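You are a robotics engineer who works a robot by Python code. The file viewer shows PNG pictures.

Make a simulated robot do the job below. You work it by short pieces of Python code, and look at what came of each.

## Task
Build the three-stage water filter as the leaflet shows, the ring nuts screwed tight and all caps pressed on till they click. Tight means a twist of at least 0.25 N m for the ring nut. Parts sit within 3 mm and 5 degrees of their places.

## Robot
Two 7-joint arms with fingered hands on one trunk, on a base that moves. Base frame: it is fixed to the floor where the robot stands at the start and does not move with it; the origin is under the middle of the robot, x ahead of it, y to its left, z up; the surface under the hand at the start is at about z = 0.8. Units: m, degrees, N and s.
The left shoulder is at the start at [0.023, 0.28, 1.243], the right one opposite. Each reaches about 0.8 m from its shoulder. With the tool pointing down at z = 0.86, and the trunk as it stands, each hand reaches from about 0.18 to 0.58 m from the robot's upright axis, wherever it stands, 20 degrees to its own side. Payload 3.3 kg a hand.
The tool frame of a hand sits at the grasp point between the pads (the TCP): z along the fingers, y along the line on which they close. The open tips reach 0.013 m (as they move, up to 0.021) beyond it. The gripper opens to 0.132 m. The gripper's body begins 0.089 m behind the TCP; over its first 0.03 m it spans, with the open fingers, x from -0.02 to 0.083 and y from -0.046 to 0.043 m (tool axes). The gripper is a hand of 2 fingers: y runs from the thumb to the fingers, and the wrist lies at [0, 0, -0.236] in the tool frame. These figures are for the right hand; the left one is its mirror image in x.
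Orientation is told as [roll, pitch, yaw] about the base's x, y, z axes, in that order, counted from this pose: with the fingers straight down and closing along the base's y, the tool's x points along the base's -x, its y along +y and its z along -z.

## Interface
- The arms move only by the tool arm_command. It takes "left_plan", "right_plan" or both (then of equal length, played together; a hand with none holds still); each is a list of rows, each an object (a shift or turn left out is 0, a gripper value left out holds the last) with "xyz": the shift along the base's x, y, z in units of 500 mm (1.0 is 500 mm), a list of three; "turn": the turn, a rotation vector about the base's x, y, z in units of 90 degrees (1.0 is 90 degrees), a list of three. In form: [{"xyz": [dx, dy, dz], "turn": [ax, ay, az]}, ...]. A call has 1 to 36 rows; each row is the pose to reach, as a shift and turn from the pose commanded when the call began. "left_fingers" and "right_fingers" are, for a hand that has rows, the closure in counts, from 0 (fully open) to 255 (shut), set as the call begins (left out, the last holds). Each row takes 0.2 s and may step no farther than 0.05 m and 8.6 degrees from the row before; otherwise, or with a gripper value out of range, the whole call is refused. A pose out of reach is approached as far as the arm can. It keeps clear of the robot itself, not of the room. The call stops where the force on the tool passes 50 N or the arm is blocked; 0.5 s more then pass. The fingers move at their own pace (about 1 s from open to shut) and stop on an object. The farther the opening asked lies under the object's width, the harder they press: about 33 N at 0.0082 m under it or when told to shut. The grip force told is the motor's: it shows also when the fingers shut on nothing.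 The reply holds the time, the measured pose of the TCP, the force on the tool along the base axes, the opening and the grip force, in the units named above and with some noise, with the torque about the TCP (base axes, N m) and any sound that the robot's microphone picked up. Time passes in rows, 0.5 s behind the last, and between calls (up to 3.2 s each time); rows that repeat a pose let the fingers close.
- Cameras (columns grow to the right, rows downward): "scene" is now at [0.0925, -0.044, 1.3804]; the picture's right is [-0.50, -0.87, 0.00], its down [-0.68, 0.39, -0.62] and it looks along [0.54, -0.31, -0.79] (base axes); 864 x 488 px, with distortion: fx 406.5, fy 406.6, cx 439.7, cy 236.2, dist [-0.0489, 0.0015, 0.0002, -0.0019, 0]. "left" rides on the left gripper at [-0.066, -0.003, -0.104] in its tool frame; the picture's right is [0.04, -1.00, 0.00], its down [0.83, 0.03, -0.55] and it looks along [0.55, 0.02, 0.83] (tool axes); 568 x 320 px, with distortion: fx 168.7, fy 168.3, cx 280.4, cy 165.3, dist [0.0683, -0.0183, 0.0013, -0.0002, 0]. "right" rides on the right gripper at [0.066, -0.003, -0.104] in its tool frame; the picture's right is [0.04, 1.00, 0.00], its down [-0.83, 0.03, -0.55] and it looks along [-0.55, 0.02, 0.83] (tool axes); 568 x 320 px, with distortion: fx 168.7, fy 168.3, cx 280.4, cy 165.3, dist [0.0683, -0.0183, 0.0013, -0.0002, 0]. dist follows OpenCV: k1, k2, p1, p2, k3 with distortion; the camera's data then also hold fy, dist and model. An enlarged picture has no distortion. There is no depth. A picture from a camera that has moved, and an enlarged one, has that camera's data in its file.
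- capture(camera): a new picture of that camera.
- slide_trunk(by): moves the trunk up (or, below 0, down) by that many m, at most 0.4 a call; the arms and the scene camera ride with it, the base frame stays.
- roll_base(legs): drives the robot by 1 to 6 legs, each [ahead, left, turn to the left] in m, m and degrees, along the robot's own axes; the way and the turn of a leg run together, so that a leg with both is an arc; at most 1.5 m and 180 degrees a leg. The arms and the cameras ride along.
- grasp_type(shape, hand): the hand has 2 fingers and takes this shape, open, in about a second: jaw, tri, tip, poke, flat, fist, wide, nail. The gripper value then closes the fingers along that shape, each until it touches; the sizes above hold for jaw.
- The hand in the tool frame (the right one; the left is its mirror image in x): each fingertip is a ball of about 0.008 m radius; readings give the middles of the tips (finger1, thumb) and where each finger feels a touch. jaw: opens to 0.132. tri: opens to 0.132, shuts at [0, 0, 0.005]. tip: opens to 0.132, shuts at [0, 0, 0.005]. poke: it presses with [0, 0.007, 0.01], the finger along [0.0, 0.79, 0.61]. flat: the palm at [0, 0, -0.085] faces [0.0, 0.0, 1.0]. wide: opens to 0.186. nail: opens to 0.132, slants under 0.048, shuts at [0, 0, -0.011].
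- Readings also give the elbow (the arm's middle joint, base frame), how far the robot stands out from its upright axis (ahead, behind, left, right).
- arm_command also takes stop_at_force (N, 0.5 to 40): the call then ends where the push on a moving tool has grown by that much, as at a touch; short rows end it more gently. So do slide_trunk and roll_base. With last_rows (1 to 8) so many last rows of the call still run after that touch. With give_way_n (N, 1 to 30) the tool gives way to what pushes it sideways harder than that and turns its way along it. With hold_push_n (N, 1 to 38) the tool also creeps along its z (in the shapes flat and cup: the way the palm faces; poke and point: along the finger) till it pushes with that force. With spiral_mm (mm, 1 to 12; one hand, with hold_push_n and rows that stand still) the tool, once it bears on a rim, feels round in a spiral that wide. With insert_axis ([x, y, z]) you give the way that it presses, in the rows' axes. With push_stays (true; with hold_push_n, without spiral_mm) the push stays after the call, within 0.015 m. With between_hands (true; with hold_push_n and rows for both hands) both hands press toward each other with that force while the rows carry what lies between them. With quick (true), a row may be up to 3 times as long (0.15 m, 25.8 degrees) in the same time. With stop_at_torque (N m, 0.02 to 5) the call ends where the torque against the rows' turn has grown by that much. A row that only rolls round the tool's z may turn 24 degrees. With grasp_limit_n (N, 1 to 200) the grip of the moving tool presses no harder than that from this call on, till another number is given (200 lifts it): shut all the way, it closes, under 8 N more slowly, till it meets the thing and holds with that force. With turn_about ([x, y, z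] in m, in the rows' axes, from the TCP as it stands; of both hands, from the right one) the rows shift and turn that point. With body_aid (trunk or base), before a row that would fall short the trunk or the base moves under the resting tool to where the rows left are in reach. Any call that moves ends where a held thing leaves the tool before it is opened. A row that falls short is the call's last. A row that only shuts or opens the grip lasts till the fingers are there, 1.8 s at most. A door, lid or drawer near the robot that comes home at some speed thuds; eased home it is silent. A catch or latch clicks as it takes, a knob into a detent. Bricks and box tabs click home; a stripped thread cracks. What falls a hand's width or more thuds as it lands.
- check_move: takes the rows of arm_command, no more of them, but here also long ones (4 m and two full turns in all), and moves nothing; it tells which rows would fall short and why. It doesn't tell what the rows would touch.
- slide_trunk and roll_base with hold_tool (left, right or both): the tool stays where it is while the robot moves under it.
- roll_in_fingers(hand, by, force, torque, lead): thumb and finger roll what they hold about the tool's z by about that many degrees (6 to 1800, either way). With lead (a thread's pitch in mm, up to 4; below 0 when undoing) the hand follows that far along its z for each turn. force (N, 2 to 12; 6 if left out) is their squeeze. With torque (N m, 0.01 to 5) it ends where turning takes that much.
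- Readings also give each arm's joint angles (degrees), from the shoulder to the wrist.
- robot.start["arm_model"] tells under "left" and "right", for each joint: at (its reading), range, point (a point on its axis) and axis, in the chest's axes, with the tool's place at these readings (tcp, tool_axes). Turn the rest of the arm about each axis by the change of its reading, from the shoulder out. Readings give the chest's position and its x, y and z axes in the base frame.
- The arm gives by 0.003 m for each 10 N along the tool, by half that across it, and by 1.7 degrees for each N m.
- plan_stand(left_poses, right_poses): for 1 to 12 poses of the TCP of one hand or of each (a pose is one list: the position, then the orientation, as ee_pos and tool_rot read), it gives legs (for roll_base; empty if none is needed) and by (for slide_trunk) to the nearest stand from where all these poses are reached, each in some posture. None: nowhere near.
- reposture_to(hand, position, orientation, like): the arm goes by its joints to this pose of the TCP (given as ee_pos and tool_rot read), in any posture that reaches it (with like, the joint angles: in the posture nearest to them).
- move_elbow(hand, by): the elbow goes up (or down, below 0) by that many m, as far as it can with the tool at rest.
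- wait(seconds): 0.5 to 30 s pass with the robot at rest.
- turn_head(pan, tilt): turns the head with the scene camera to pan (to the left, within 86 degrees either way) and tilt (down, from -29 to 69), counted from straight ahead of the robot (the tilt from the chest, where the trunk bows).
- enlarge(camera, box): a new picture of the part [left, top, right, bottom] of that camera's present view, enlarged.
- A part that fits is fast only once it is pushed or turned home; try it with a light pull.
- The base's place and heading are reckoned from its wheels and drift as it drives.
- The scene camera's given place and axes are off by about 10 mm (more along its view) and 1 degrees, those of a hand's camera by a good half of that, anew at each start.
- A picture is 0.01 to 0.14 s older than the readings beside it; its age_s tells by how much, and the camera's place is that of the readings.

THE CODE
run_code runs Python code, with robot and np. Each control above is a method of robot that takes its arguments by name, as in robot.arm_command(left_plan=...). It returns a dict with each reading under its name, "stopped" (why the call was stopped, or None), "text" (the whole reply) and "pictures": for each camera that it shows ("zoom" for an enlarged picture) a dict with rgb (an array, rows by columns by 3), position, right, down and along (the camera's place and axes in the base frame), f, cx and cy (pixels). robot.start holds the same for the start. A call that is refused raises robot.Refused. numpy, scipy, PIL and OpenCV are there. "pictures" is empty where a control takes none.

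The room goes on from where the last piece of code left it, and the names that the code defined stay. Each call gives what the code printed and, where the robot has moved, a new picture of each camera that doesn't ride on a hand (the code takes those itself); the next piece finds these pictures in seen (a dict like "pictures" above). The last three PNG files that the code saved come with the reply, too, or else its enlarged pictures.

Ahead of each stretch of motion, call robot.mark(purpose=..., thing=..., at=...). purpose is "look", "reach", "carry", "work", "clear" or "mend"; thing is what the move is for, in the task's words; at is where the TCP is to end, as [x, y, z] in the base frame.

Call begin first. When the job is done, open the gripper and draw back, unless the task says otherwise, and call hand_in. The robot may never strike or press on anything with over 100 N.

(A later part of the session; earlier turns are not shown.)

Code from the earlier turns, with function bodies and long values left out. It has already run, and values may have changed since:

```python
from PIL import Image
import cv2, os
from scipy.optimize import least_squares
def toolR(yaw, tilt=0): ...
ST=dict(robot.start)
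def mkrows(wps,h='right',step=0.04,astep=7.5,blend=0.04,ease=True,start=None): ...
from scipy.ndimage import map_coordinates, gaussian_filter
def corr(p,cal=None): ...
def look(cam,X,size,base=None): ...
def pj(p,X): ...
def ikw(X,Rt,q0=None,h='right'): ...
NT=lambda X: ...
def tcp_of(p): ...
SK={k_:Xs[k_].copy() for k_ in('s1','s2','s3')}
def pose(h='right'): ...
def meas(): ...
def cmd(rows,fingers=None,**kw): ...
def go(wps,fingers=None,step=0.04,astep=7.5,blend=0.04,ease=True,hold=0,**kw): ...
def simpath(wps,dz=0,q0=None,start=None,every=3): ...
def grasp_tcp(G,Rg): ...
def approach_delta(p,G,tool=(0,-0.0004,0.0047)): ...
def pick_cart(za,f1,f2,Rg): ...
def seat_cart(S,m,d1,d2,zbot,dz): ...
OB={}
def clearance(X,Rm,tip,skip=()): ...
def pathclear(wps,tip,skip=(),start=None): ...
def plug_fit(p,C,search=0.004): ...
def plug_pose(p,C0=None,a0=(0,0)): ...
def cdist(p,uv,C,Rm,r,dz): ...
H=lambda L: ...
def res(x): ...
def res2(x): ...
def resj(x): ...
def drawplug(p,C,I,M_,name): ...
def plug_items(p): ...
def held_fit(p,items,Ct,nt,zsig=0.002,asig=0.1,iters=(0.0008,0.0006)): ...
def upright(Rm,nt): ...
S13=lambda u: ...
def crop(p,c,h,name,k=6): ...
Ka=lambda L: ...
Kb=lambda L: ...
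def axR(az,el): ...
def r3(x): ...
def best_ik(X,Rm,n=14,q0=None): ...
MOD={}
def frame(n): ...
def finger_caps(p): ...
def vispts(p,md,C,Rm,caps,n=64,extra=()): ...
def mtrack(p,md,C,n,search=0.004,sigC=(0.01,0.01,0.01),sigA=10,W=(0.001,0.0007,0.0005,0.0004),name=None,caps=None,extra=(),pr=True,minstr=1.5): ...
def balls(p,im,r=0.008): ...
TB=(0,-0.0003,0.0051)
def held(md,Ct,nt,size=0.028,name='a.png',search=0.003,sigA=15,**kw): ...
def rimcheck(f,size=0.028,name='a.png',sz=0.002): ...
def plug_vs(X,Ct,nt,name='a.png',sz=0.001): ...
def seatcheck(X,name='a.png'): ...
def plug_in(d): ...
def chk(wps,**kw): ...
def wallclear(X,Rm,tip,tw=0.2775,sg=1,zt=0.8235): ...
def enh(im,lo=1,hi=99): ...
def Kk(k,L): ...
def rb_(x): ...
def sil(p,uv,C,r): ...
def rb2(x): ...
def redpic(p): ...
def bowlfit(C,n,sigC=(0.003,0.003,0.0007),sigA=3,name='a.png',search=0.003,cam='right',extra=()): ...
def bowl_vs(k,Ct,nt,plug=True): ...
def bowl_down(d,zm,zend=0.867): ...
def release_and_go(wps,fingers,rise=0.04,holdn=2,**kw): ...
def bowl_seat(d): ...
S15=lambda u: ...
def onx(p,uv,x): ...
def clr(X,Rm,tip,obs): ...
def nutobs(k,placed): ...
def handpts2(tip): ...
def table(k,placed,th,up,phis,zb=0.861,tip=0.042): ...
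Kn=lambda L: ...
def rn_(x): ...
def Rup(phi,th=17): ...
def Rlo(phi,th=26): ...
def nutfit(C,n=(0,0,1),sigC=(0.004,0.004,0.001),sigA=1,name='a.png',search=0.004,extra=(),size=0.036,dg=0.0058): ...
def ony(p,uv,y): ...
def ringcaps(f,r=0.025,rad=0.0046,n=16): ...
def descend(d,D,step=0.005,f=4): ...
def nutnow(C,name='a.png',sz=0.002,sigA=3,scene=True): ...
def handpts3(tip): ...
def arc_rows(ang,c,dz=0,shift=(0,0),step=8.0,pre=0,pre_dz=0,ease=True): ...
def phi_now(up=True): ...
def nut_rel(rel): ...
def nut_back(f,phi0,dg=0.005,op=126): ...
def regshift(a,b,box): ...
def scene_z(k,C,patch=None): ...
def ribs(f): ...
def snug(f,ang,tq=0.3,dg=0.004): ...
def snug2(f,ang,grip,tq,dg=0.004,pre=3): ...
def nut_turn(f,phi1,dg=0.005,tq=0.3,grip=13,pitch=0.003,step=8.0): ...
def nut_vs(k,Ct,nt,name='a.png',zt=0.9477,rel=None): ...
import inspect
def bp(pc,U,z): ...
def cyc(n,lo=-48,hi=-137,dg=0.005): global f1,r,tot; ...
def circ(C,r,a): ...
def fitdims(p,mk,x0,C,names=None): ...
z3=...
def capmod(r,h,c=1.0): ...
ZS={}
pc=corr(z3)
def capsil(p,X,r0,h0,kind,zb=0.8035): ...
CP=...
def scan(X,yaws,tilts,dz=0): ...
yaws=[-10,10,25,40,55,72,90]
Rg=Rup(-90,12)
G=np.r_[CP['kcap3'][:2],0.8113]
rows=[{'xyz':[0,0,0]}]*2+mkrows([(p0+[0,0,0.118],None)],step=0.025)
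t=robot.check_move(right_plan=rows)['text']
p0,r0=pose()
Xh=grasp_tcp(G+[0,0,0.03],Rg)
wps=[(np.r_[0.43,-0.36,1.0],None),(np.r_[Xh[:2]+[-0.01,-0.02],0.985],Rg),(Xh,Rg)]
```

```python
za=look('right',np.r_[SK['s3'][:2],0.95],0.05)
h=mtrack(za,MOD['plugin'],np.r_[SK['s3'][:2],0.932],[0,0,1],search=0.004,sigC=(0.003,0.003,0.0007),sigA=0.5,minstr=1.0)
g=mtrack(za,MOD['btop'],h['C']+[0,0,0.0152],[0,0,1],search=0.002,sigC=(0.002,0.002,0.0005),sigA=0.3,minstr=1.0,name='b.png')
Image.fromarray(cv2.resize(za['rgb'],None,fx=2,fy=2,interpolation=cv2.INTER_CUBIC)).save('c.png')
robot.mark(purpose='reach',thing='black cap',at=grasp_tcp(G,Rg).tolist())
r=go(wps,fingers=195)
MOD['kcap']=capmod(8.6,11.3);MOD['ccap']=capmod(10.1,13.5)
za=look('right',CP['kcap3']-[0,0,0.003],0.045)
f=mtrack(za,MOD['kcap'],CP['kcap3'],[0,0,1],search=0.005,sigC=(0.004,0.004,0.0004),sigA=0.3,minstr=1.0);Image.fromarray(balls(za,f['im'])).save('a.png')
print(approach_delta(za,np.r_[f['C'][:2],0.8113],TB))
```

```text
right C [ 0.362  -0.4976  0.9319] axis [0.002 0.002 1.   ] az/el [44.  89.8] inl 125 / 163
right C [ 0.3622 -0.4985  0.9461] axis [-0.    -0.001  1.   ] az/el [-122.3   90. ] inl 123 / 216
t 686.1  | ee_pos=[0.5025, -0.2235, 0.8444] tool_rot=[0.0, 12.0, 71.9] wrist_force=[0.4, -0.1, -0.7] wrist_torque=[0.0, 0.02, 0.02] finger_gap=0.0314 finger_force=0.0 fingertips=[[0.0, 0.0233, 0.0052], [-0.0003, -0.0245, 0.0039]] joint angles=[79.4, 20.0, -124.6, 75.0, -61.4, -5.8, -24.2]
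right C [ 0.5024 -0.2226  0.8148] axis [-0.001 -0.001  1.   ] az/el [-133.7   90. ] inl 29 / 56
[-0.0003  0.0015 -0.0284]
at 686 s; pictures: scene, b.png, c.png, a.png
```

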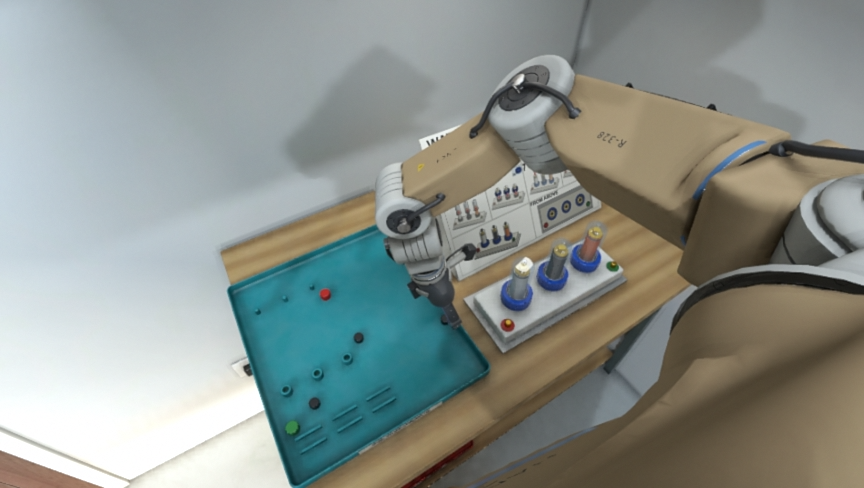

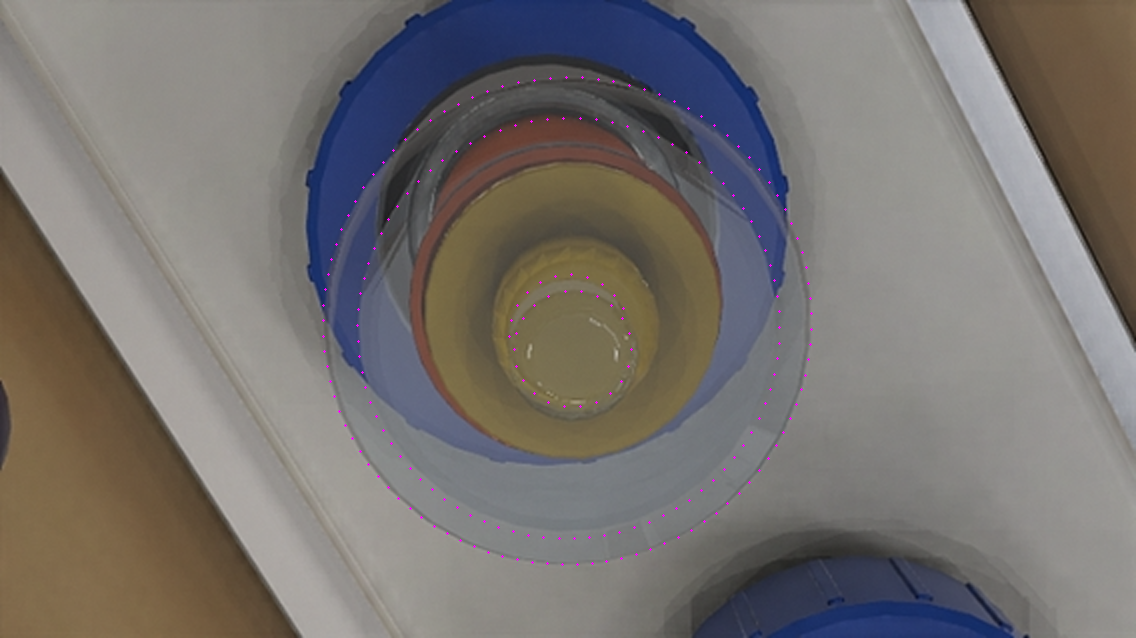

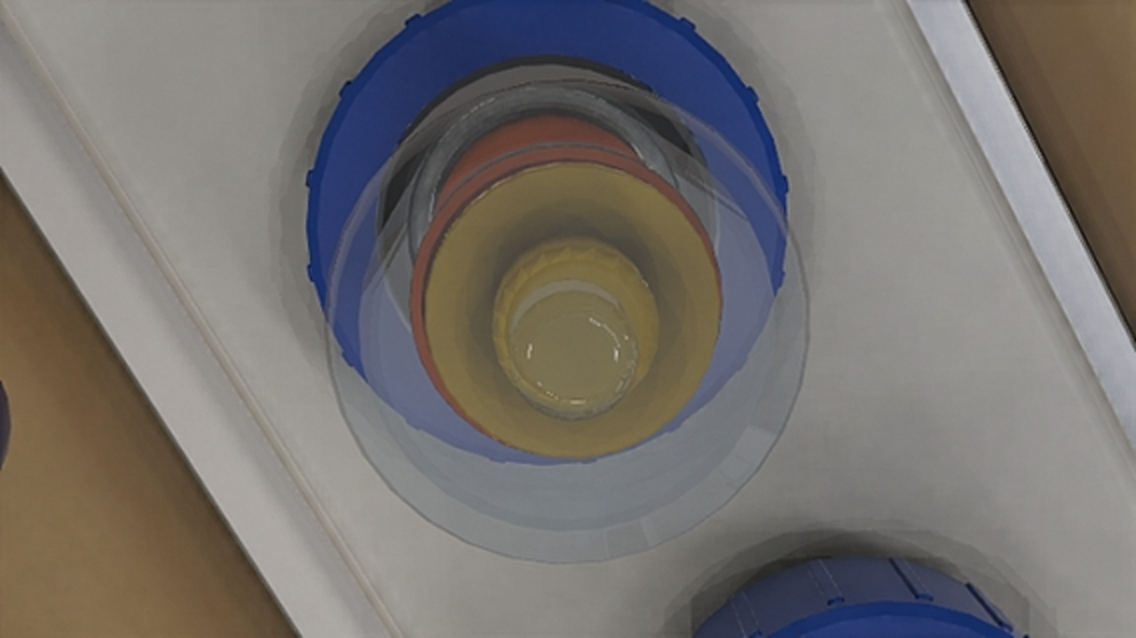

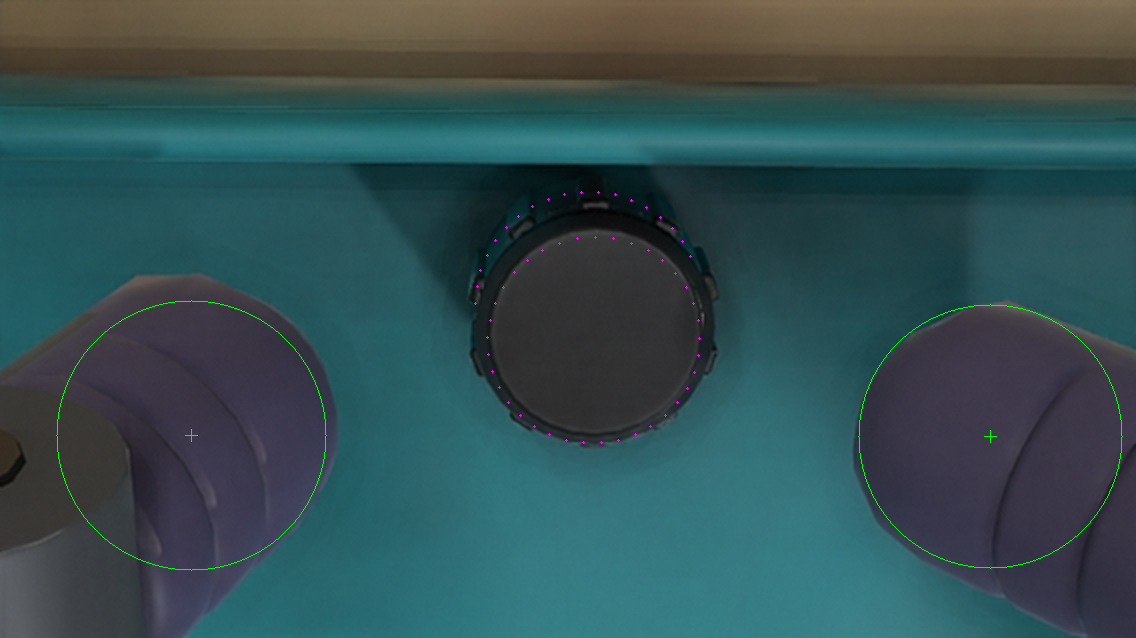

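```python
def capmod(r,h,c=1.25): return {'c':[(r-c,0),(r,-c),(r,-h)],'s':[(r,-h,-c),(r-c,-c,0)],'l':[]}
MOD['kcap']=capmod(8.6,11.3);MOD['ccap']=capmod(10.1,13.5)
f=mtrack(za,MOD['kcap'],CP['kcap3'],[0,0,1],search=0.005,sigC=(0.004,0.004,0.0004),sigA=0.3,minstr=1.0);Image.fromarray(balls(za,f['im'])).save('a.png')
d=approach_delta(za,np.r_[f['C'][:2],0.8113],TB);print(d,TB)
print(NT(f['C']),NT(bp(corr(za),[[100,81],[300,82],[500,83]],0.821)))
```

```text
right C [ 0.5022 -0.2233  0.8151] axis [ 0.    -0.002  1.   ] az/el [-88.6  89.9] inl 71 / 97
[-0.0006  0.0008 -0.0284] (0, -0.0003, 0.0051)
[[ 0.5462 -0.0606  0.8151]] [[ 0.5729 -0.0734  0.821 ]
 [ 0.5464 -0.0737  0.821 ]
 [ 0.5198 -0.0739  0.821 ]]
at 686 s; pictures: a.png
```

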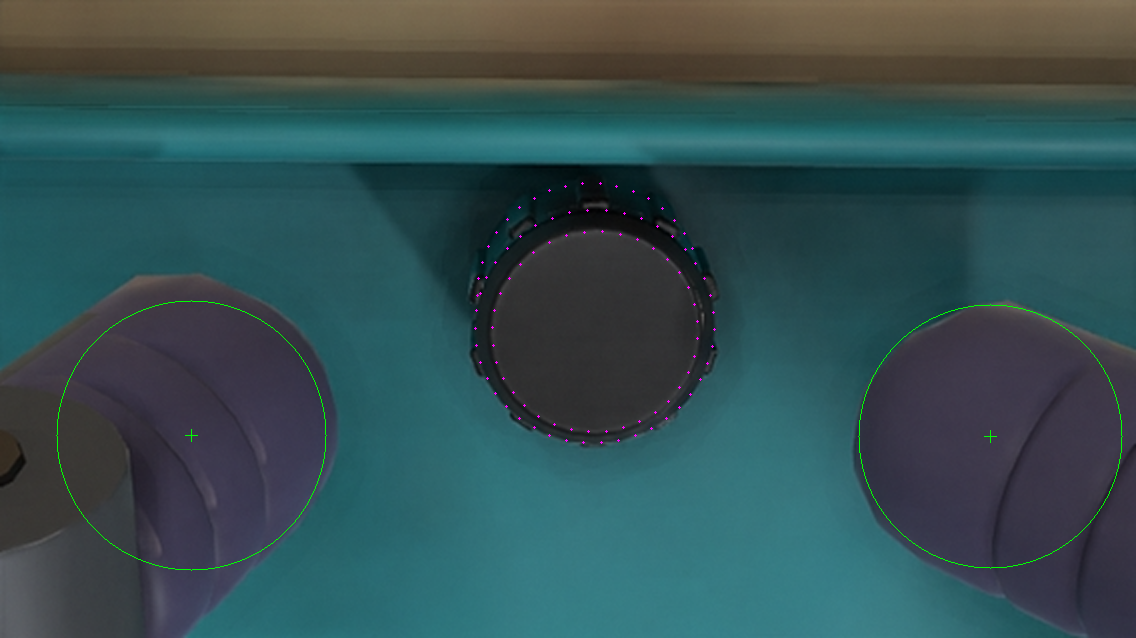

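```python
r=descend(d*0.9,0.0285,0.005,f=4)
def capnow(C,md='kcap',size=0.04,sz=0.0004,name='a.png'):
    za=look('right',np.array(C)-[0,0,0.003],size)
    f=mtrack(za,MOD[md],C,[0,0,1],search=0.003,sigC=(0.003,0.003,sz),sigA=0.3,minstr=1.0);Image.fromarray(balls(za,f['im'])).save(name)
    Pc,Rc_=tcp_of(za);f['rel']=f['C']-(Pc+Rc_@np.array(TB));f['Ct']=Rc_.T@(f['C']-Pc);f['nt']=Rc_.T@f['n']
    print('cap top from ball centre',(f['rel']*1e3).round(1),'across/along closing',(np.array([np.cross(Rc_[:,1],[0,0,1.])@f['rel'],Rc_[:,1]@f['rel']])*1e3).round(1));return f
f=capnow(f['C']);f_=capnow(f['C'],sz=0.004,name='b.png')
```

```text
t 688.1 STOP:stopped in row 6 (right hand): the force on the tool changed by as much as was asked; the commanded pose now l | ee_pos=[0.5041, -0.2224, 0.8184] tool_rot=[-0.1, 12.0, 71.9] wrist_force=[-0.8, 0.0, 1.8] wrist_torque=[-0.03, -0.02, 0.0] finger_gap=0.0313 finger_force=0.1 fingertips=[[0.0, 0.0233, 0.0052], [-0.0003, -0.0245, 0.0039]] touch=[None, [-0.0044, -0.0279, 0.0136]] joint angles=[75.6, 17.8, -125.5, 69.3, -58.6, -5.7, -26.2]
right C [ 0.501  -0.2241  0.8154] axis [ 0.    -0.001  1.   ] az/el [-85.3  89.9] inl 73 / 96
cap top from ball centre [-0.4 -1.   1.5] across/along closing [-1.1  0. ]
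right C [ 0.5009 -0.2244  0.8164] axis [0. 0. 1.] az/el [ 9.1 90. ] inl 74 / 96
cap top from ball centre [-0.4 -1.3  2.5] across/along closing [-1.3  0. ]
at 688 s; pictures: scene, a.png, b.png
```

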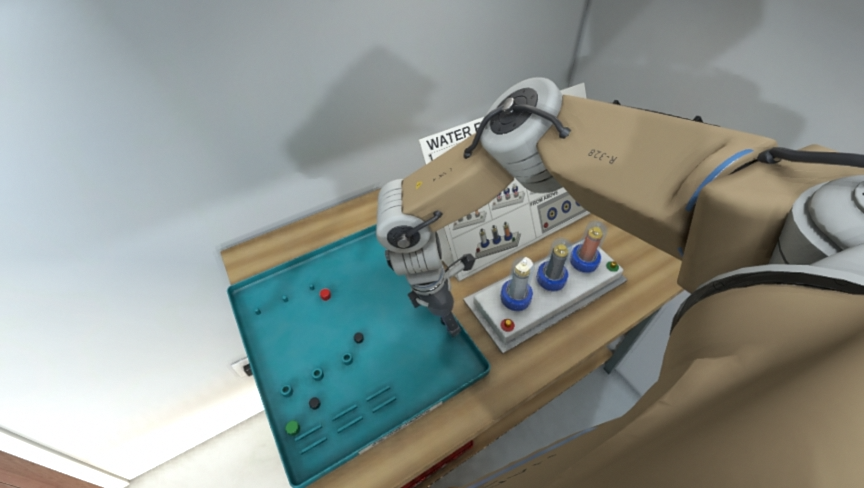

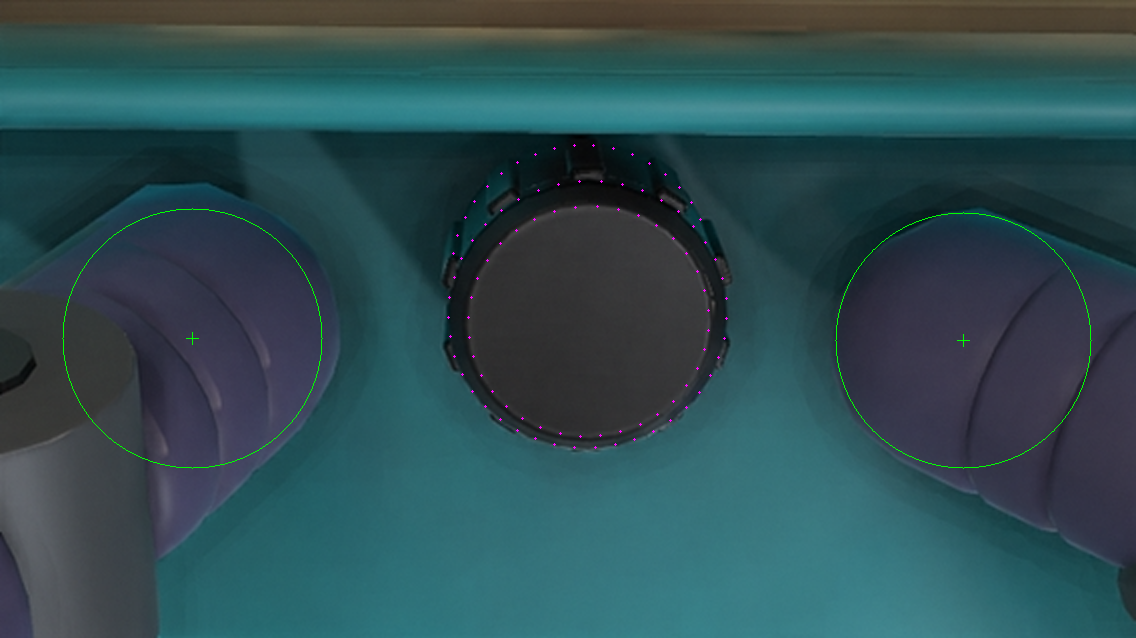

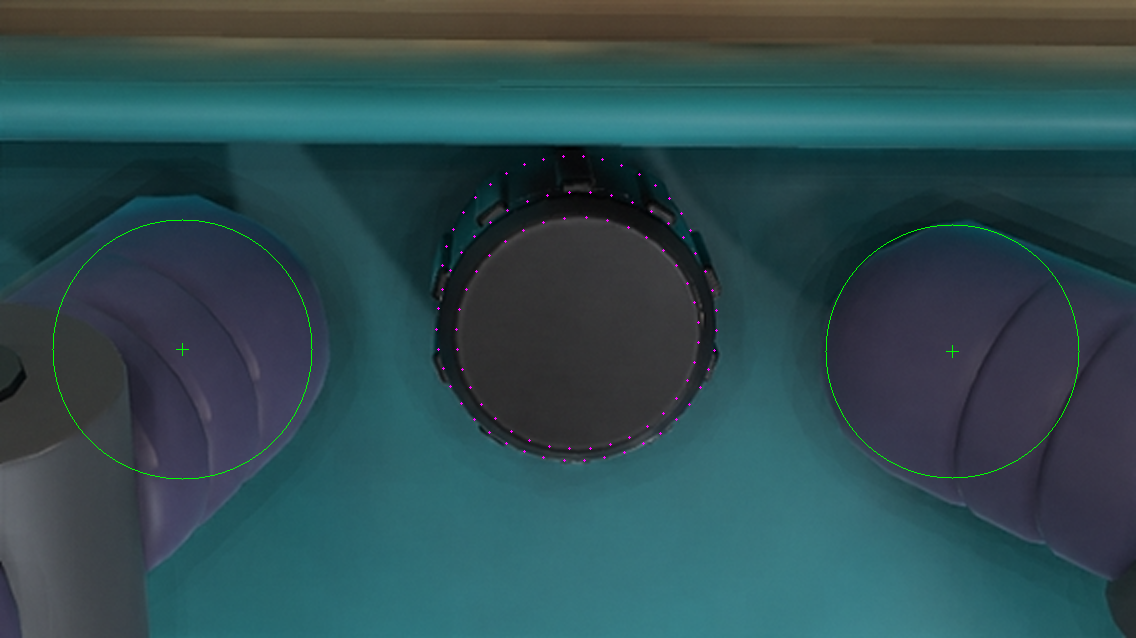

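```python
import os,glob
print(os.getcwd());fs=sorted(glob.glob('*'));print(len(fs),fs[:60])
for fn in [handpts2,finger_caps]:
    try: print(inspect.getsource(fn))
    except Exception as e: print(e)
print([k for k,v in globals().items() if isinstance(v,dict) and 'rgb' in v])
z=look('scene',meas()[0]+[0,0,0.01],0.03);Image.fromarray(z['rgb']).resize((1728,972),Image.BICUBIC).crop((500,150,1250,800)).save('a.png')
```

```text
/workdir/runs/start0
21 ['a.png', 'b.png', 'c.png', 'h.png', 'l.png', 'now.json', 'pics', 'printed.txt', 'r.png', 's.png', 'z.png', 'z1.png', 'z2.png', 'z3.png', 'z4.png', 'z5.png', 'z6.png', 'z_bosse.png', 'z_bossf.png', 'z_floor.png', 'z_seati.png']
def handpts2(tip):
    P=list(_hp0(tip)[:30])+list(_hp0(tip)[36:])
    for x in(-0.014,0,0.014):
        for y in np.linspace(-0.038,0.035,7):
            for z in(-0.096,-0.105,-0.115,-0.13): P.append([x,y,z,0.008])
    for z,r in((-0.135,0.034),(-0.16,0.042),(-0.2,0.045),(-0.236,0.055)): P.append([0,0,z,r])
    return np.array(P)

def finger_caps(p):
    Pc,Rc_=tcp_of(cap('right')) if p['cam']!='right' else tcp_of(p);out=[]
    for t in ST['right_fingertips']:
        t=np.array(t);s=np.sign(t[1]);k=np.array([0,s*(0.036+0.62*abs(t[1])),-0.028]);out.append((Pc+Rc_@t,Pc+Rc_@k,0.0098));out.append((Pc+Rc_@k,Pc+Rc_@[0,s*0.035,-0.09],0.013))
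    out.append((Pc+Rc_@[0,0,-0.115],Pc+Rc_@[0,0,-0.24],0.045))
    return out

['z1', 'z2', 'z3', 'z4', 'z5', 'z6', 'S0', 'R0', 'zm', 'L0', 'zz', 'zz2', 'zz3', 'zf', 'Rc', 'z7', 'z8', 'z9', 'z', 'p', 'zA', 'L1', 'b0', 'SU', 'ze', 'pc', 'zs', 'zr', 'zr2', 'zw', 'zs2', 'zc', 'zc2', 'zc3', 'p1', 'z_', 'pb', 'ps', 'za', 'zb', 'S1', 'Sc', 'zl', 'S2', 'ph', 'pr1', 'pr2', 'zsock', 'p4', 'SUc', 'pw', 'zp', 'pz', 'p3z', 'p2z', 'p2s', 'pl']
at 688 s; pictures: a.png
```

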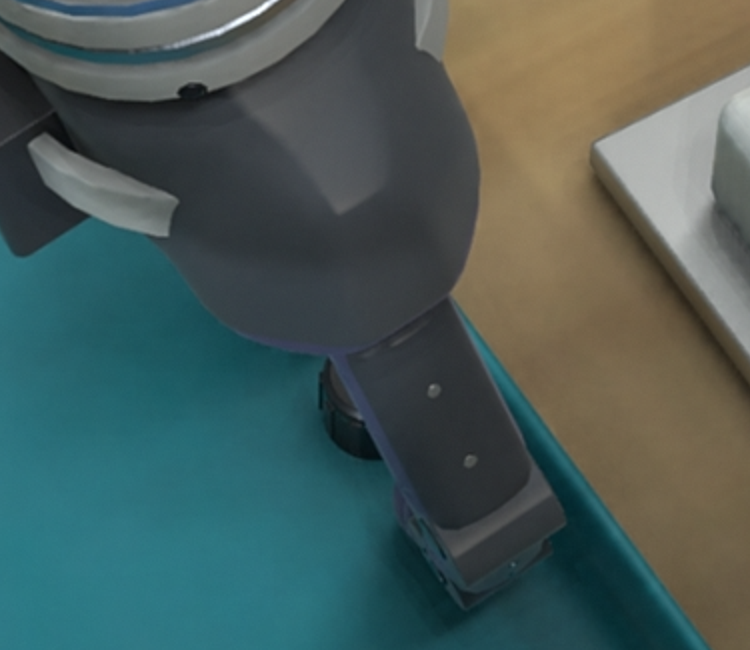

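```python
ks=['zA','ze','zs','zr','zr2','zw','zs2','zc','zc2','zc3','z_','pb','ps','zl','ph','pr1','pr2','zsock','p4','pw','zp','pz','p3z','p2z','p2s','pl','Rc','L1']
T=[]
for k in ks:
    im=cv2.resize(globals()[k]['rgb'],(400,225));cv2.putText(im,k,(5,20),0,0.7,(255,255,0),2);T.append(im)
Image.fromarray(np.vstack([np.hstack(T[i:i+4]) for i in range(0,28,4)])).save('a.png')
```

```text
at 688 s; pictures: a.png
```

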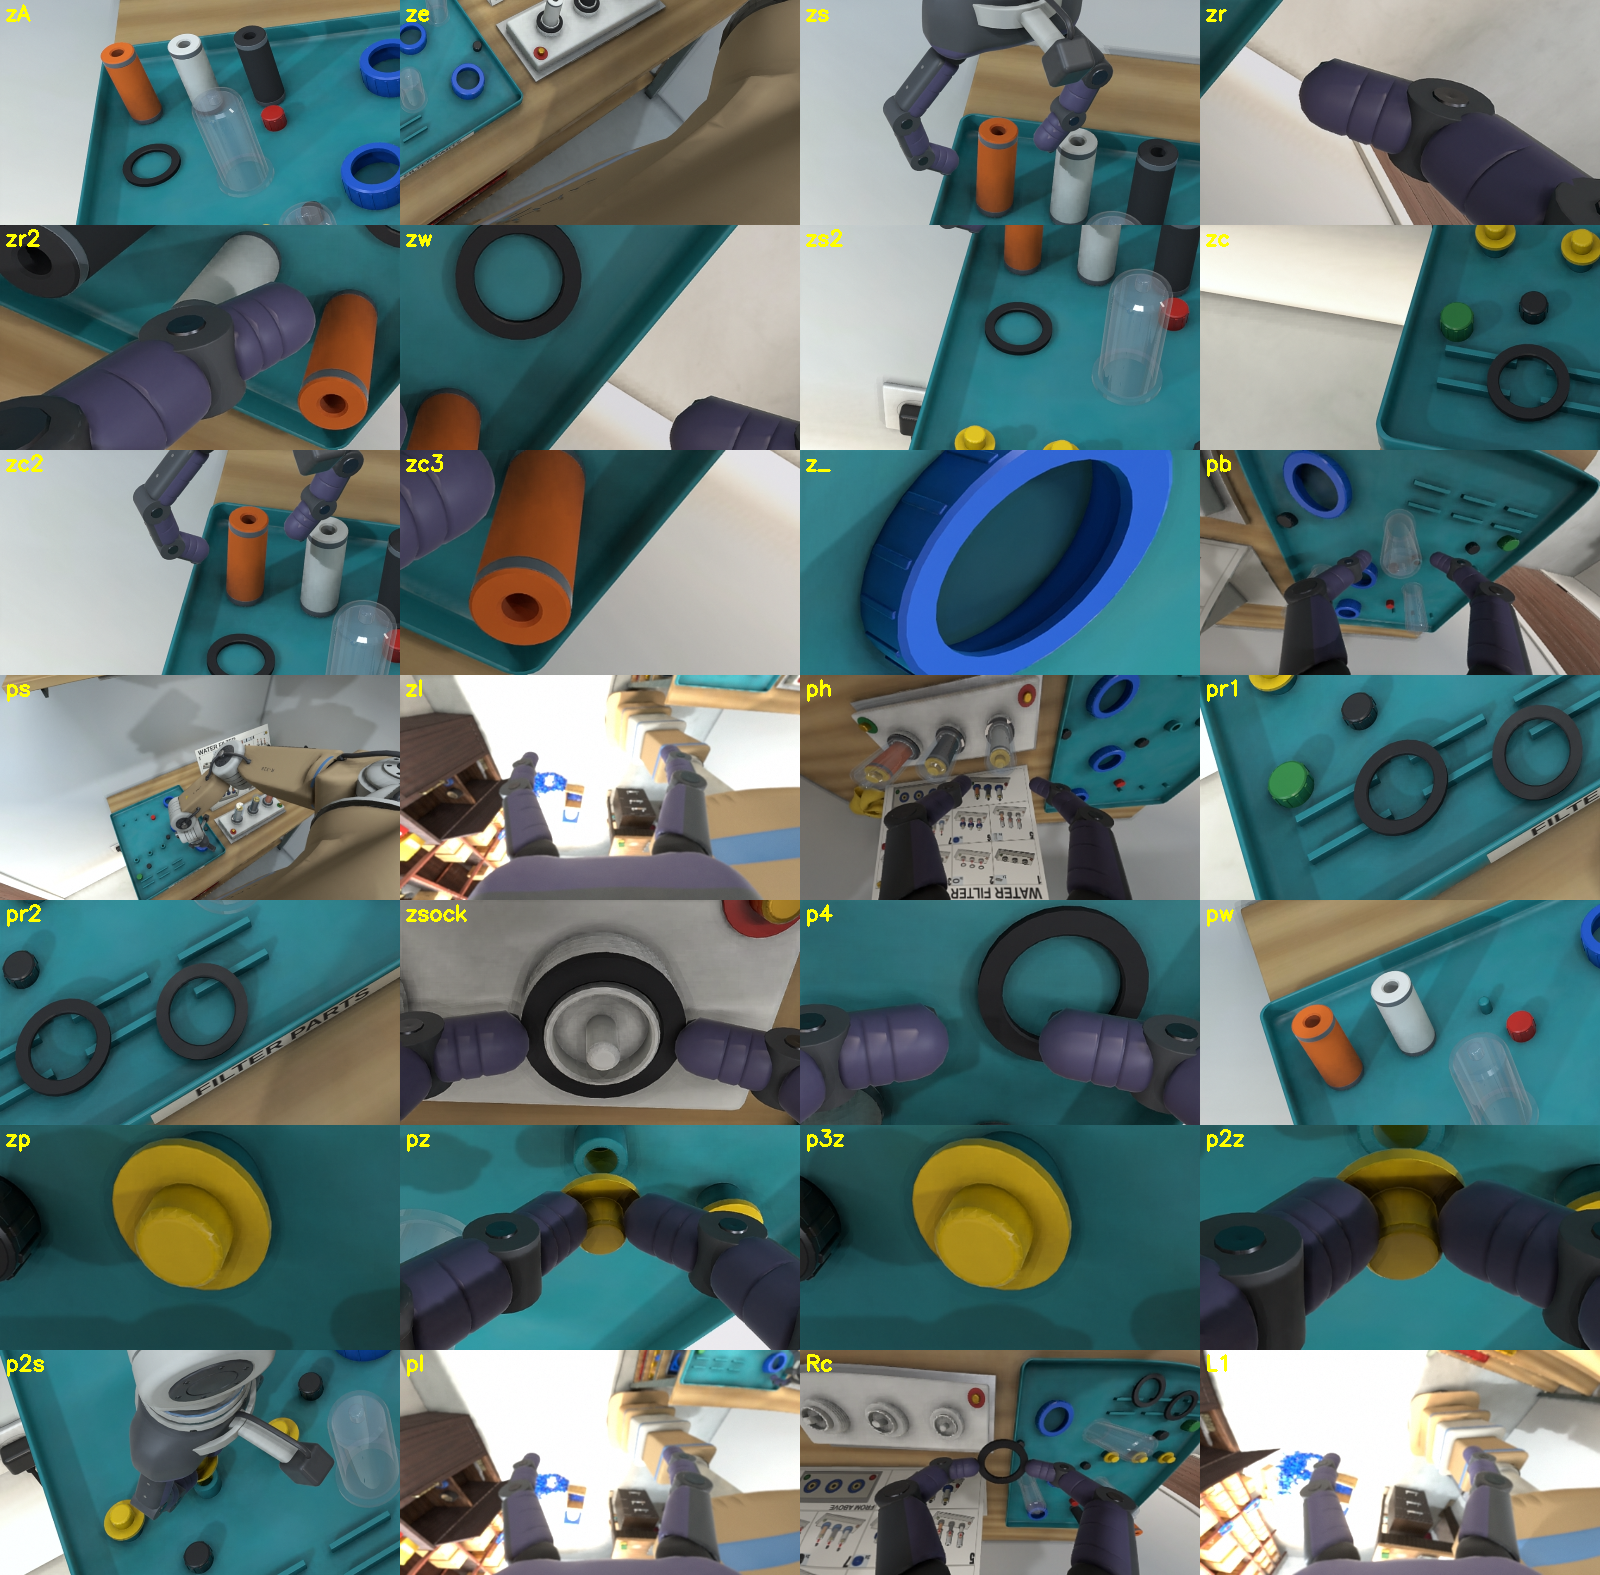

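```python
rel=(f['rel']+f_['rel'])/2
r=cmd([{'xyz':(np.r_[rel[:2]*0.8,0]/0.5).tolist()},{'xyz':(np.r_[rel[:2]*0.8,-0.0012]/0.5).tolist()},{'xyz':(np.r_[rel[:2]*0.8,-0.0024]/0.5).tolist()}],stop_at_force=8)
f=capnow(f['C'],sz=0.004)
```

```text
t 688.9  | ee_pos=[0.5038, -0.2226, 0.8181] tool_rot=[-0.2, 12.0, 71.9] wrist_force=[0.0, 0.6, 6.5] wrist_torque=[-0.01, -0.09, -0.04] finger_gap=0.0313 finger_force=0.2 fingertips=[[0.0, 0.0233, 0.0052], [-0.0003, -0.0245, 0.0039]] touch=[[-0.0053, 0.0223, 0.0139], [-0.0052, -0.0262, 0.0138]] joint angles=[74.8, 18.7, -123.0, 69.3, -60.0, -7.2, -27.5]
right C [ 0.501  -0.2243  0.8164] axis [0. 0. 1.] az/el [43.5 90. ] inl 75 / 96
cap top from ball centre [-0.2 -1.1  2.8] across/along closing [-1.1 -0.2]
at 689 s; pictures: scene, a.png
```

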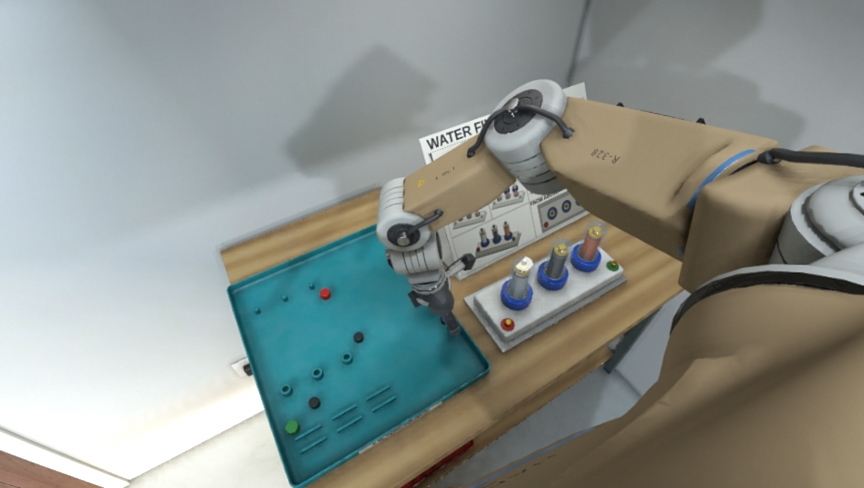

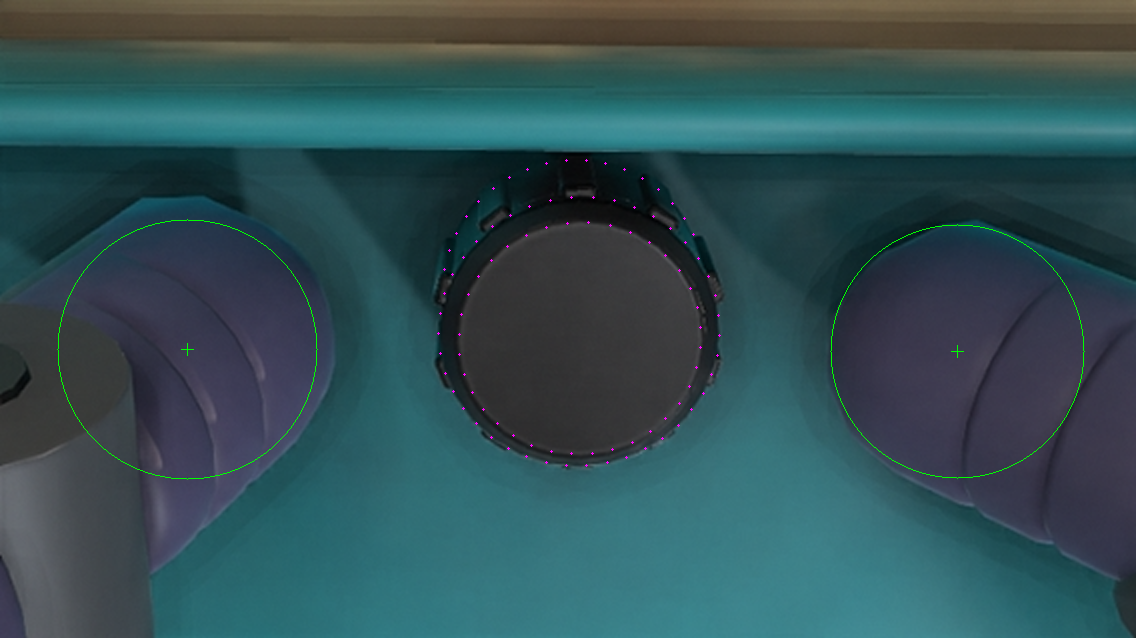

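```python
p0,r0=pose();B=p0+r0@np.array(TB);Rg=Rup(-90,1)
X=B+[0,0,0.004]-Rg@np.array(TB);print(wallclear(X-[0,0,0.003],Rg,0.023,tw=-0.0735,sg=-1))
r=go([(p0+[0,0,0.003],None),(X,Rg)],step=0.01,astep=5,blend=0.002,ease=False)
f=capnow(f['C'],sz=0.004)
```

```text
0.0007
t 690.0  | ee_pos=[0.5026, -0.2239, 0.8203] tool_rot=[0.0, 1.1, 72.3] wrist_force=[0.4, -0.4, -1.4] wrist_torque=[-0.01, 0.02, 0.01] finger_gap=0.0314 finger_force=0.0 fingertips=[[0.0, 0.0233, 0.0052], [-0.0003, -0.0245, 0.0039]] joint angles=[75.5, 29.4, -120.8, 76.3, -51.0, -5.0, -34.2]
right C [ 0.5018 -0.2242  0.8171] axis [-0.001  0.     1.   ] az/el [141.9  90. ] inl 69 / 98
cap top from ball centre [-0.1 -0.2  0.2] across/along closing [-0.2  0. ]
at 690 s; pictures: scene, a.png
```

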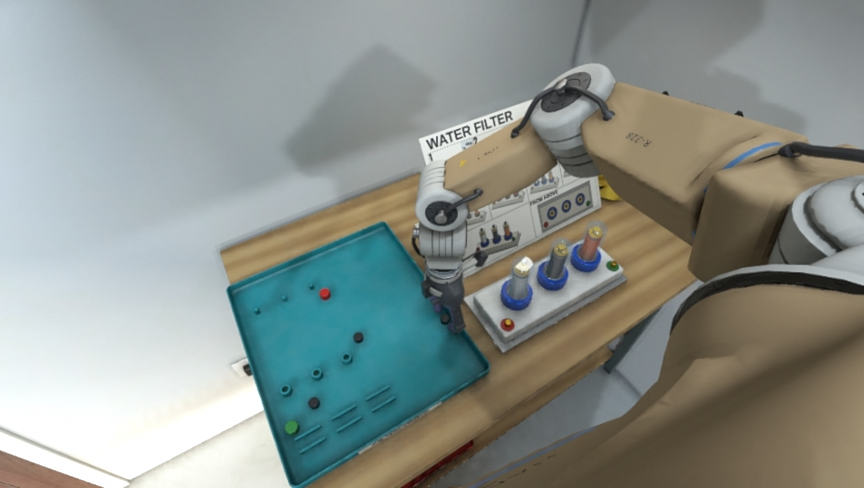

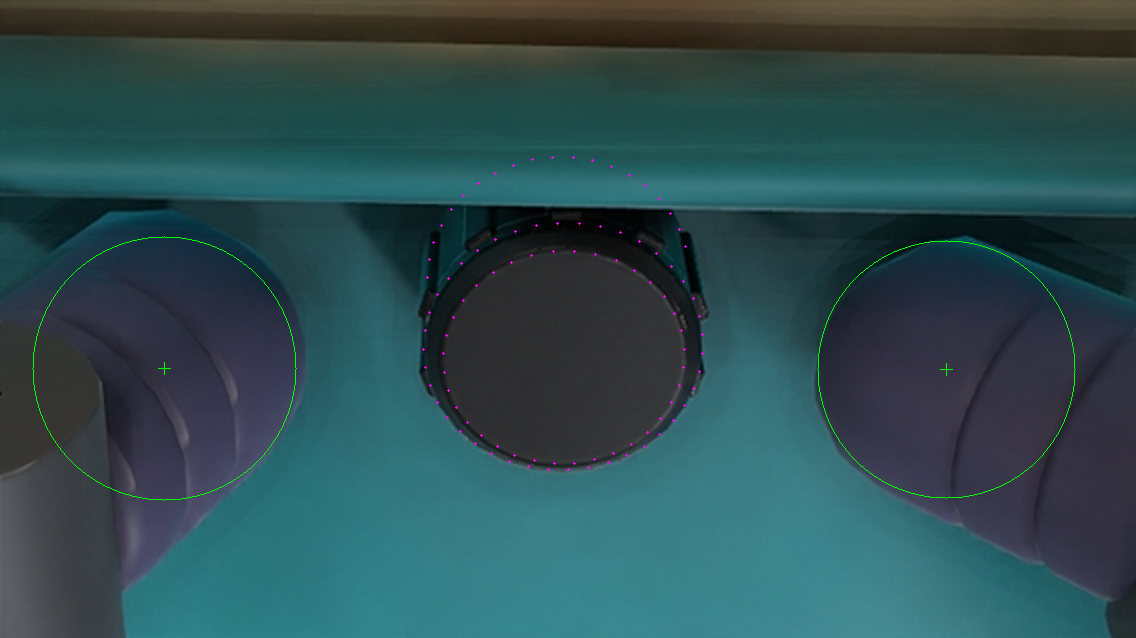

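```python
r=descend([0,0],0.0045,0.0015,f=3.5)
r=cmd([{'xyz':[0,0,0]}]*5,255,grasp_limit_n=7)
f=capnow(f['C'],sz=0.004,name='b.png')
robot.mark(purpose='carry',thing='black cap',at=[0.362,-0.4985,0.962])
r=go([(pose()[0]+[0,0.0005,0.02],None)],step=0.008)
fh=held(MOD['kcap'],f['Ct'],f['nt'],size=0.04,minstr=1.0)
```

```text
t 691.3 STOP:stopped in row 3 (right hand): the force on the tool changed by as much as was asked; the commanded pose now l | ee_pos=[0.502, -0.2236, 0.8183] tool_rot=[-0.1, 1.2, 72.3] wrist_force=[-0.3, -1.0, 1.8] wrist_torque=[-0.01, -0.02, -0.03] finger_gap=0.0315 finger_force=0.0 fingertips=[[0.0, 0.0233, 0.0052], [-0.0003, -0.0245, 0.0039]] touch=[None, [-0.0052, -0.0273, 0.0152]] joint angles=[75.0, 29.3, -120.9, 75.8, -50.6, -5.1, -34.5]
t 692.6  | ee_pos=[0.5023, -0.2234, 0.8179] tool_rot=[0.0, 1.2, 72.3] wrist_force=[-0.2, 0.0, 0.9] mean force=[-0.5, -0.12, 2.29] wrist_torque=[0.0, 0.01, -0.03] finger_gap=0.0142 finger_force=7.5 fingertips=[[-0.0005, 0.0151, 0.005], [0.0001, -0.014, 0.0042]] touch=[[-0.0006, 0.0098, 0.005], [-0.0007, -0.0082, 0.0058]] joint angles=[75.0, 29.2, -120.9, 75.6, -50.6, -4.9, -34.6]
right C [ 0.502  -0.223   0.8176] axis [-0.     0.001  1.   ] az/el [98.7 90. ] inl 35 / 62
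cap top from ball centre [-1.   0.8  4.2] across/along closing [0.4 1.1]
t 693.7  | ee_pos=[0.502, -0.2229, 0.8391] tool_rot=[-0.1, 1.2, 72.3] wrist_force=[0.0, -0.6, 0.8] wrist_torque=[0.03, -0.02, 0.01] finger_gap=0.0135 finger_force=6.8 fingertips=[[-0.0005, 0.0151, 0.005], [0.0001, -0.0132, 0.0037]] touch=[[0.0009, 0.0093, 0.0045], [-0.0005, -0.0072, 0.0049]] joint angles=[77.7, 31.0, -120.0, 80.2, -53.2, -5.7, -32.7]
right C [ 0.5003 -0.2238  0.8395] axis [-0.02   0.059  0.998] az/el [108.8  86.4] inl 44 / 66
in tool [ 0.8  0.8 -1.2] [-0.028  0.034 -0.999]
at 694 s; pictures: scene, b.png, a.png
```

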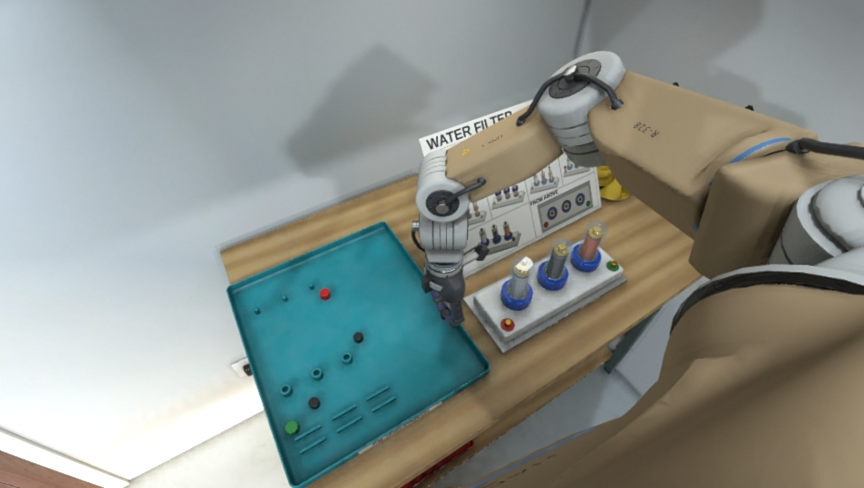

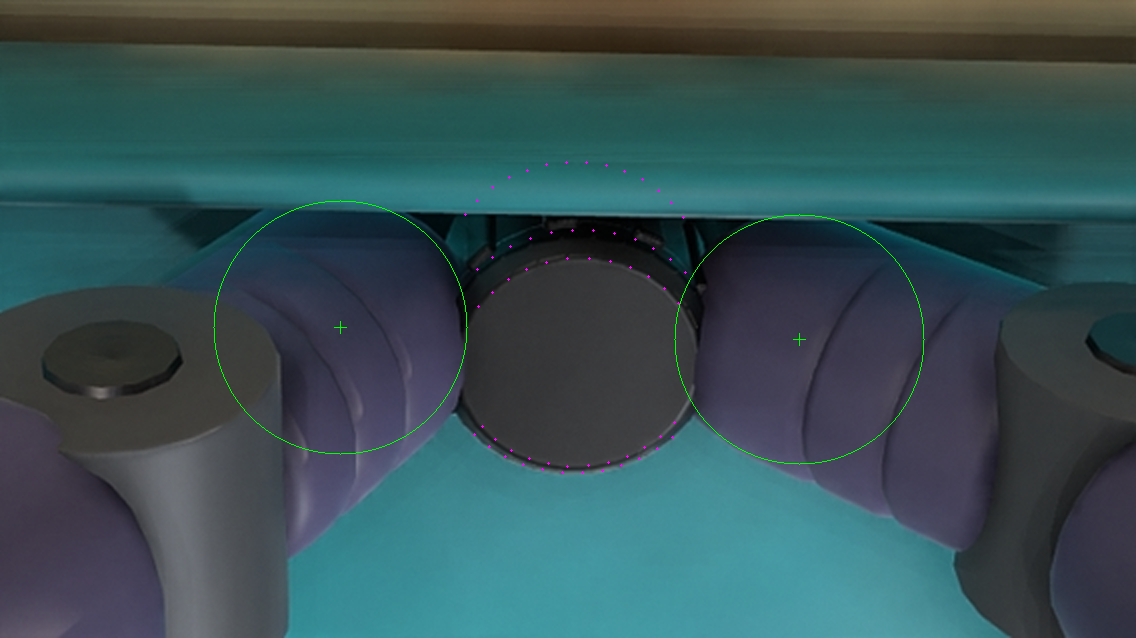

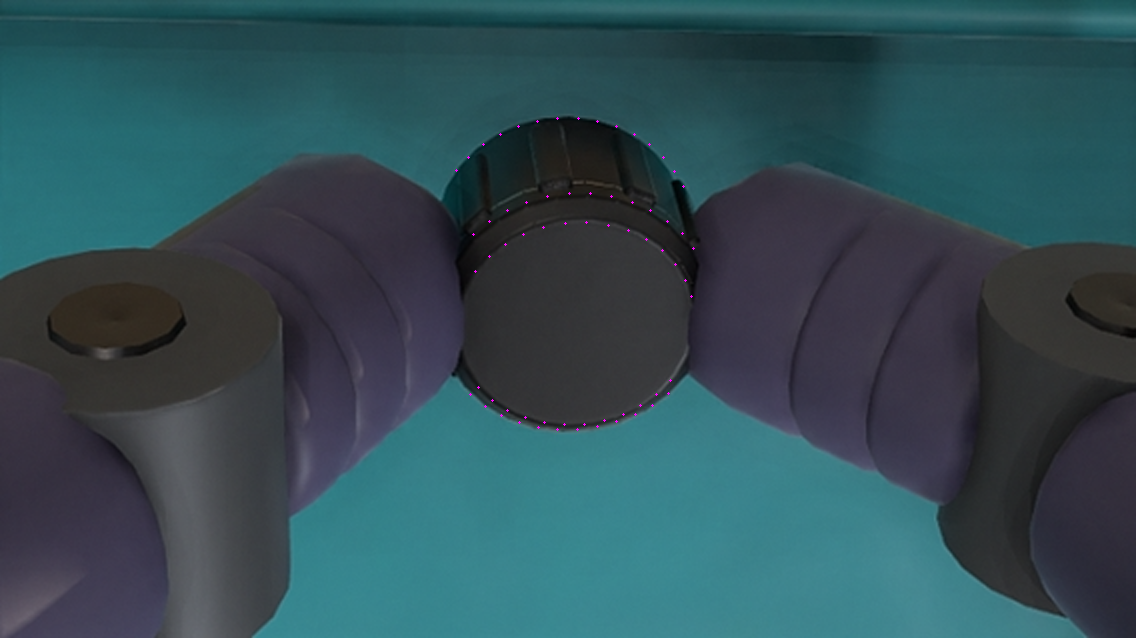

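```python
print(f['Ct'],f['nt'])
p0,r0=pose();N3=np.array([0.3621,-0.4985])
Xe=np.r_[N3,0.986]-r0@np.array([0,0.0008,0])
wps=[(np.r_[p0[:2]+[-0.005,-0.01],1.0],None),(np.r_[Xe[:2],1.0],None),(Xe,None)]
print(chk(wps),pathclear(wps,0.015,skip=('kcap3',)));simpath(wps,every=5)
r=go(wps,step=0.035,blend=0.05)
fh=held(MOD['kcap'],fh['Ct'],fh['nt'],size=0.06,minstr=1.0)
z=look('scene',np.r_[N3,0.965],0.03);Image.fromarray(z['rgb']).resize((1728,972),Image.BICUBIC).crop((500,150,1250,800)).save('b.png')
```

```text
[-0.0003  0.0008  0.0009] [ 0.0204 -0.0004 -0.9998]
every row is in reach (0.015, 's3')
0 [ 0.501 -0.224  0.857] [  78   33 -115   82  -58   -7  -34] 0.0 m 26 shelf 0.245
5 [ 0.478 -0.27   1.   ] [ 106   46 -124  104  -66    5  -27] 0.0 m 18 shelf 0.157
10 [ 0.395 -0.435  1.   ] [ 109   73 -124   92  -74    4  -64] 0.0 m 10 shelf 0.178
13 [ 0.363 -0.499  0.986] [ 103   77 -120   79  -73    5  -81] 0.0 m 11 shelf 0.194
t 697.8  | ee_pos=[0.3625, -0.4978, 0.9865] tool_rot=[0.0, 1.1, 72.3] wrist_force=[0.4, 0.3, 0.0] wrist_torque=[-0.04, -0.03, 0.0] finger_gap=0.0136 finger_force=7.0 fingertips=[[0.0002, 0.0136, 0.0051], [-0.0003, -0.0142, 0.0035]] touch=[[0.001, 0.0086, 0.0042], [-0.001, -0.0084, 0.0037]] joint angles=[106.6, 77.3, -124.1, 80.3, -72.7, 5.3, -80.4]
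right C [ 0.3632 -0.4998  0.9868] axis [0.023 0.058 0.998] az/el [68.  86.4] inl 59 / 65
in tool [ 0.6  0.1 -0.9] [-0.041 -0.006 -0.999]
at 698 s; pictures: scene, a.png, b.png
```

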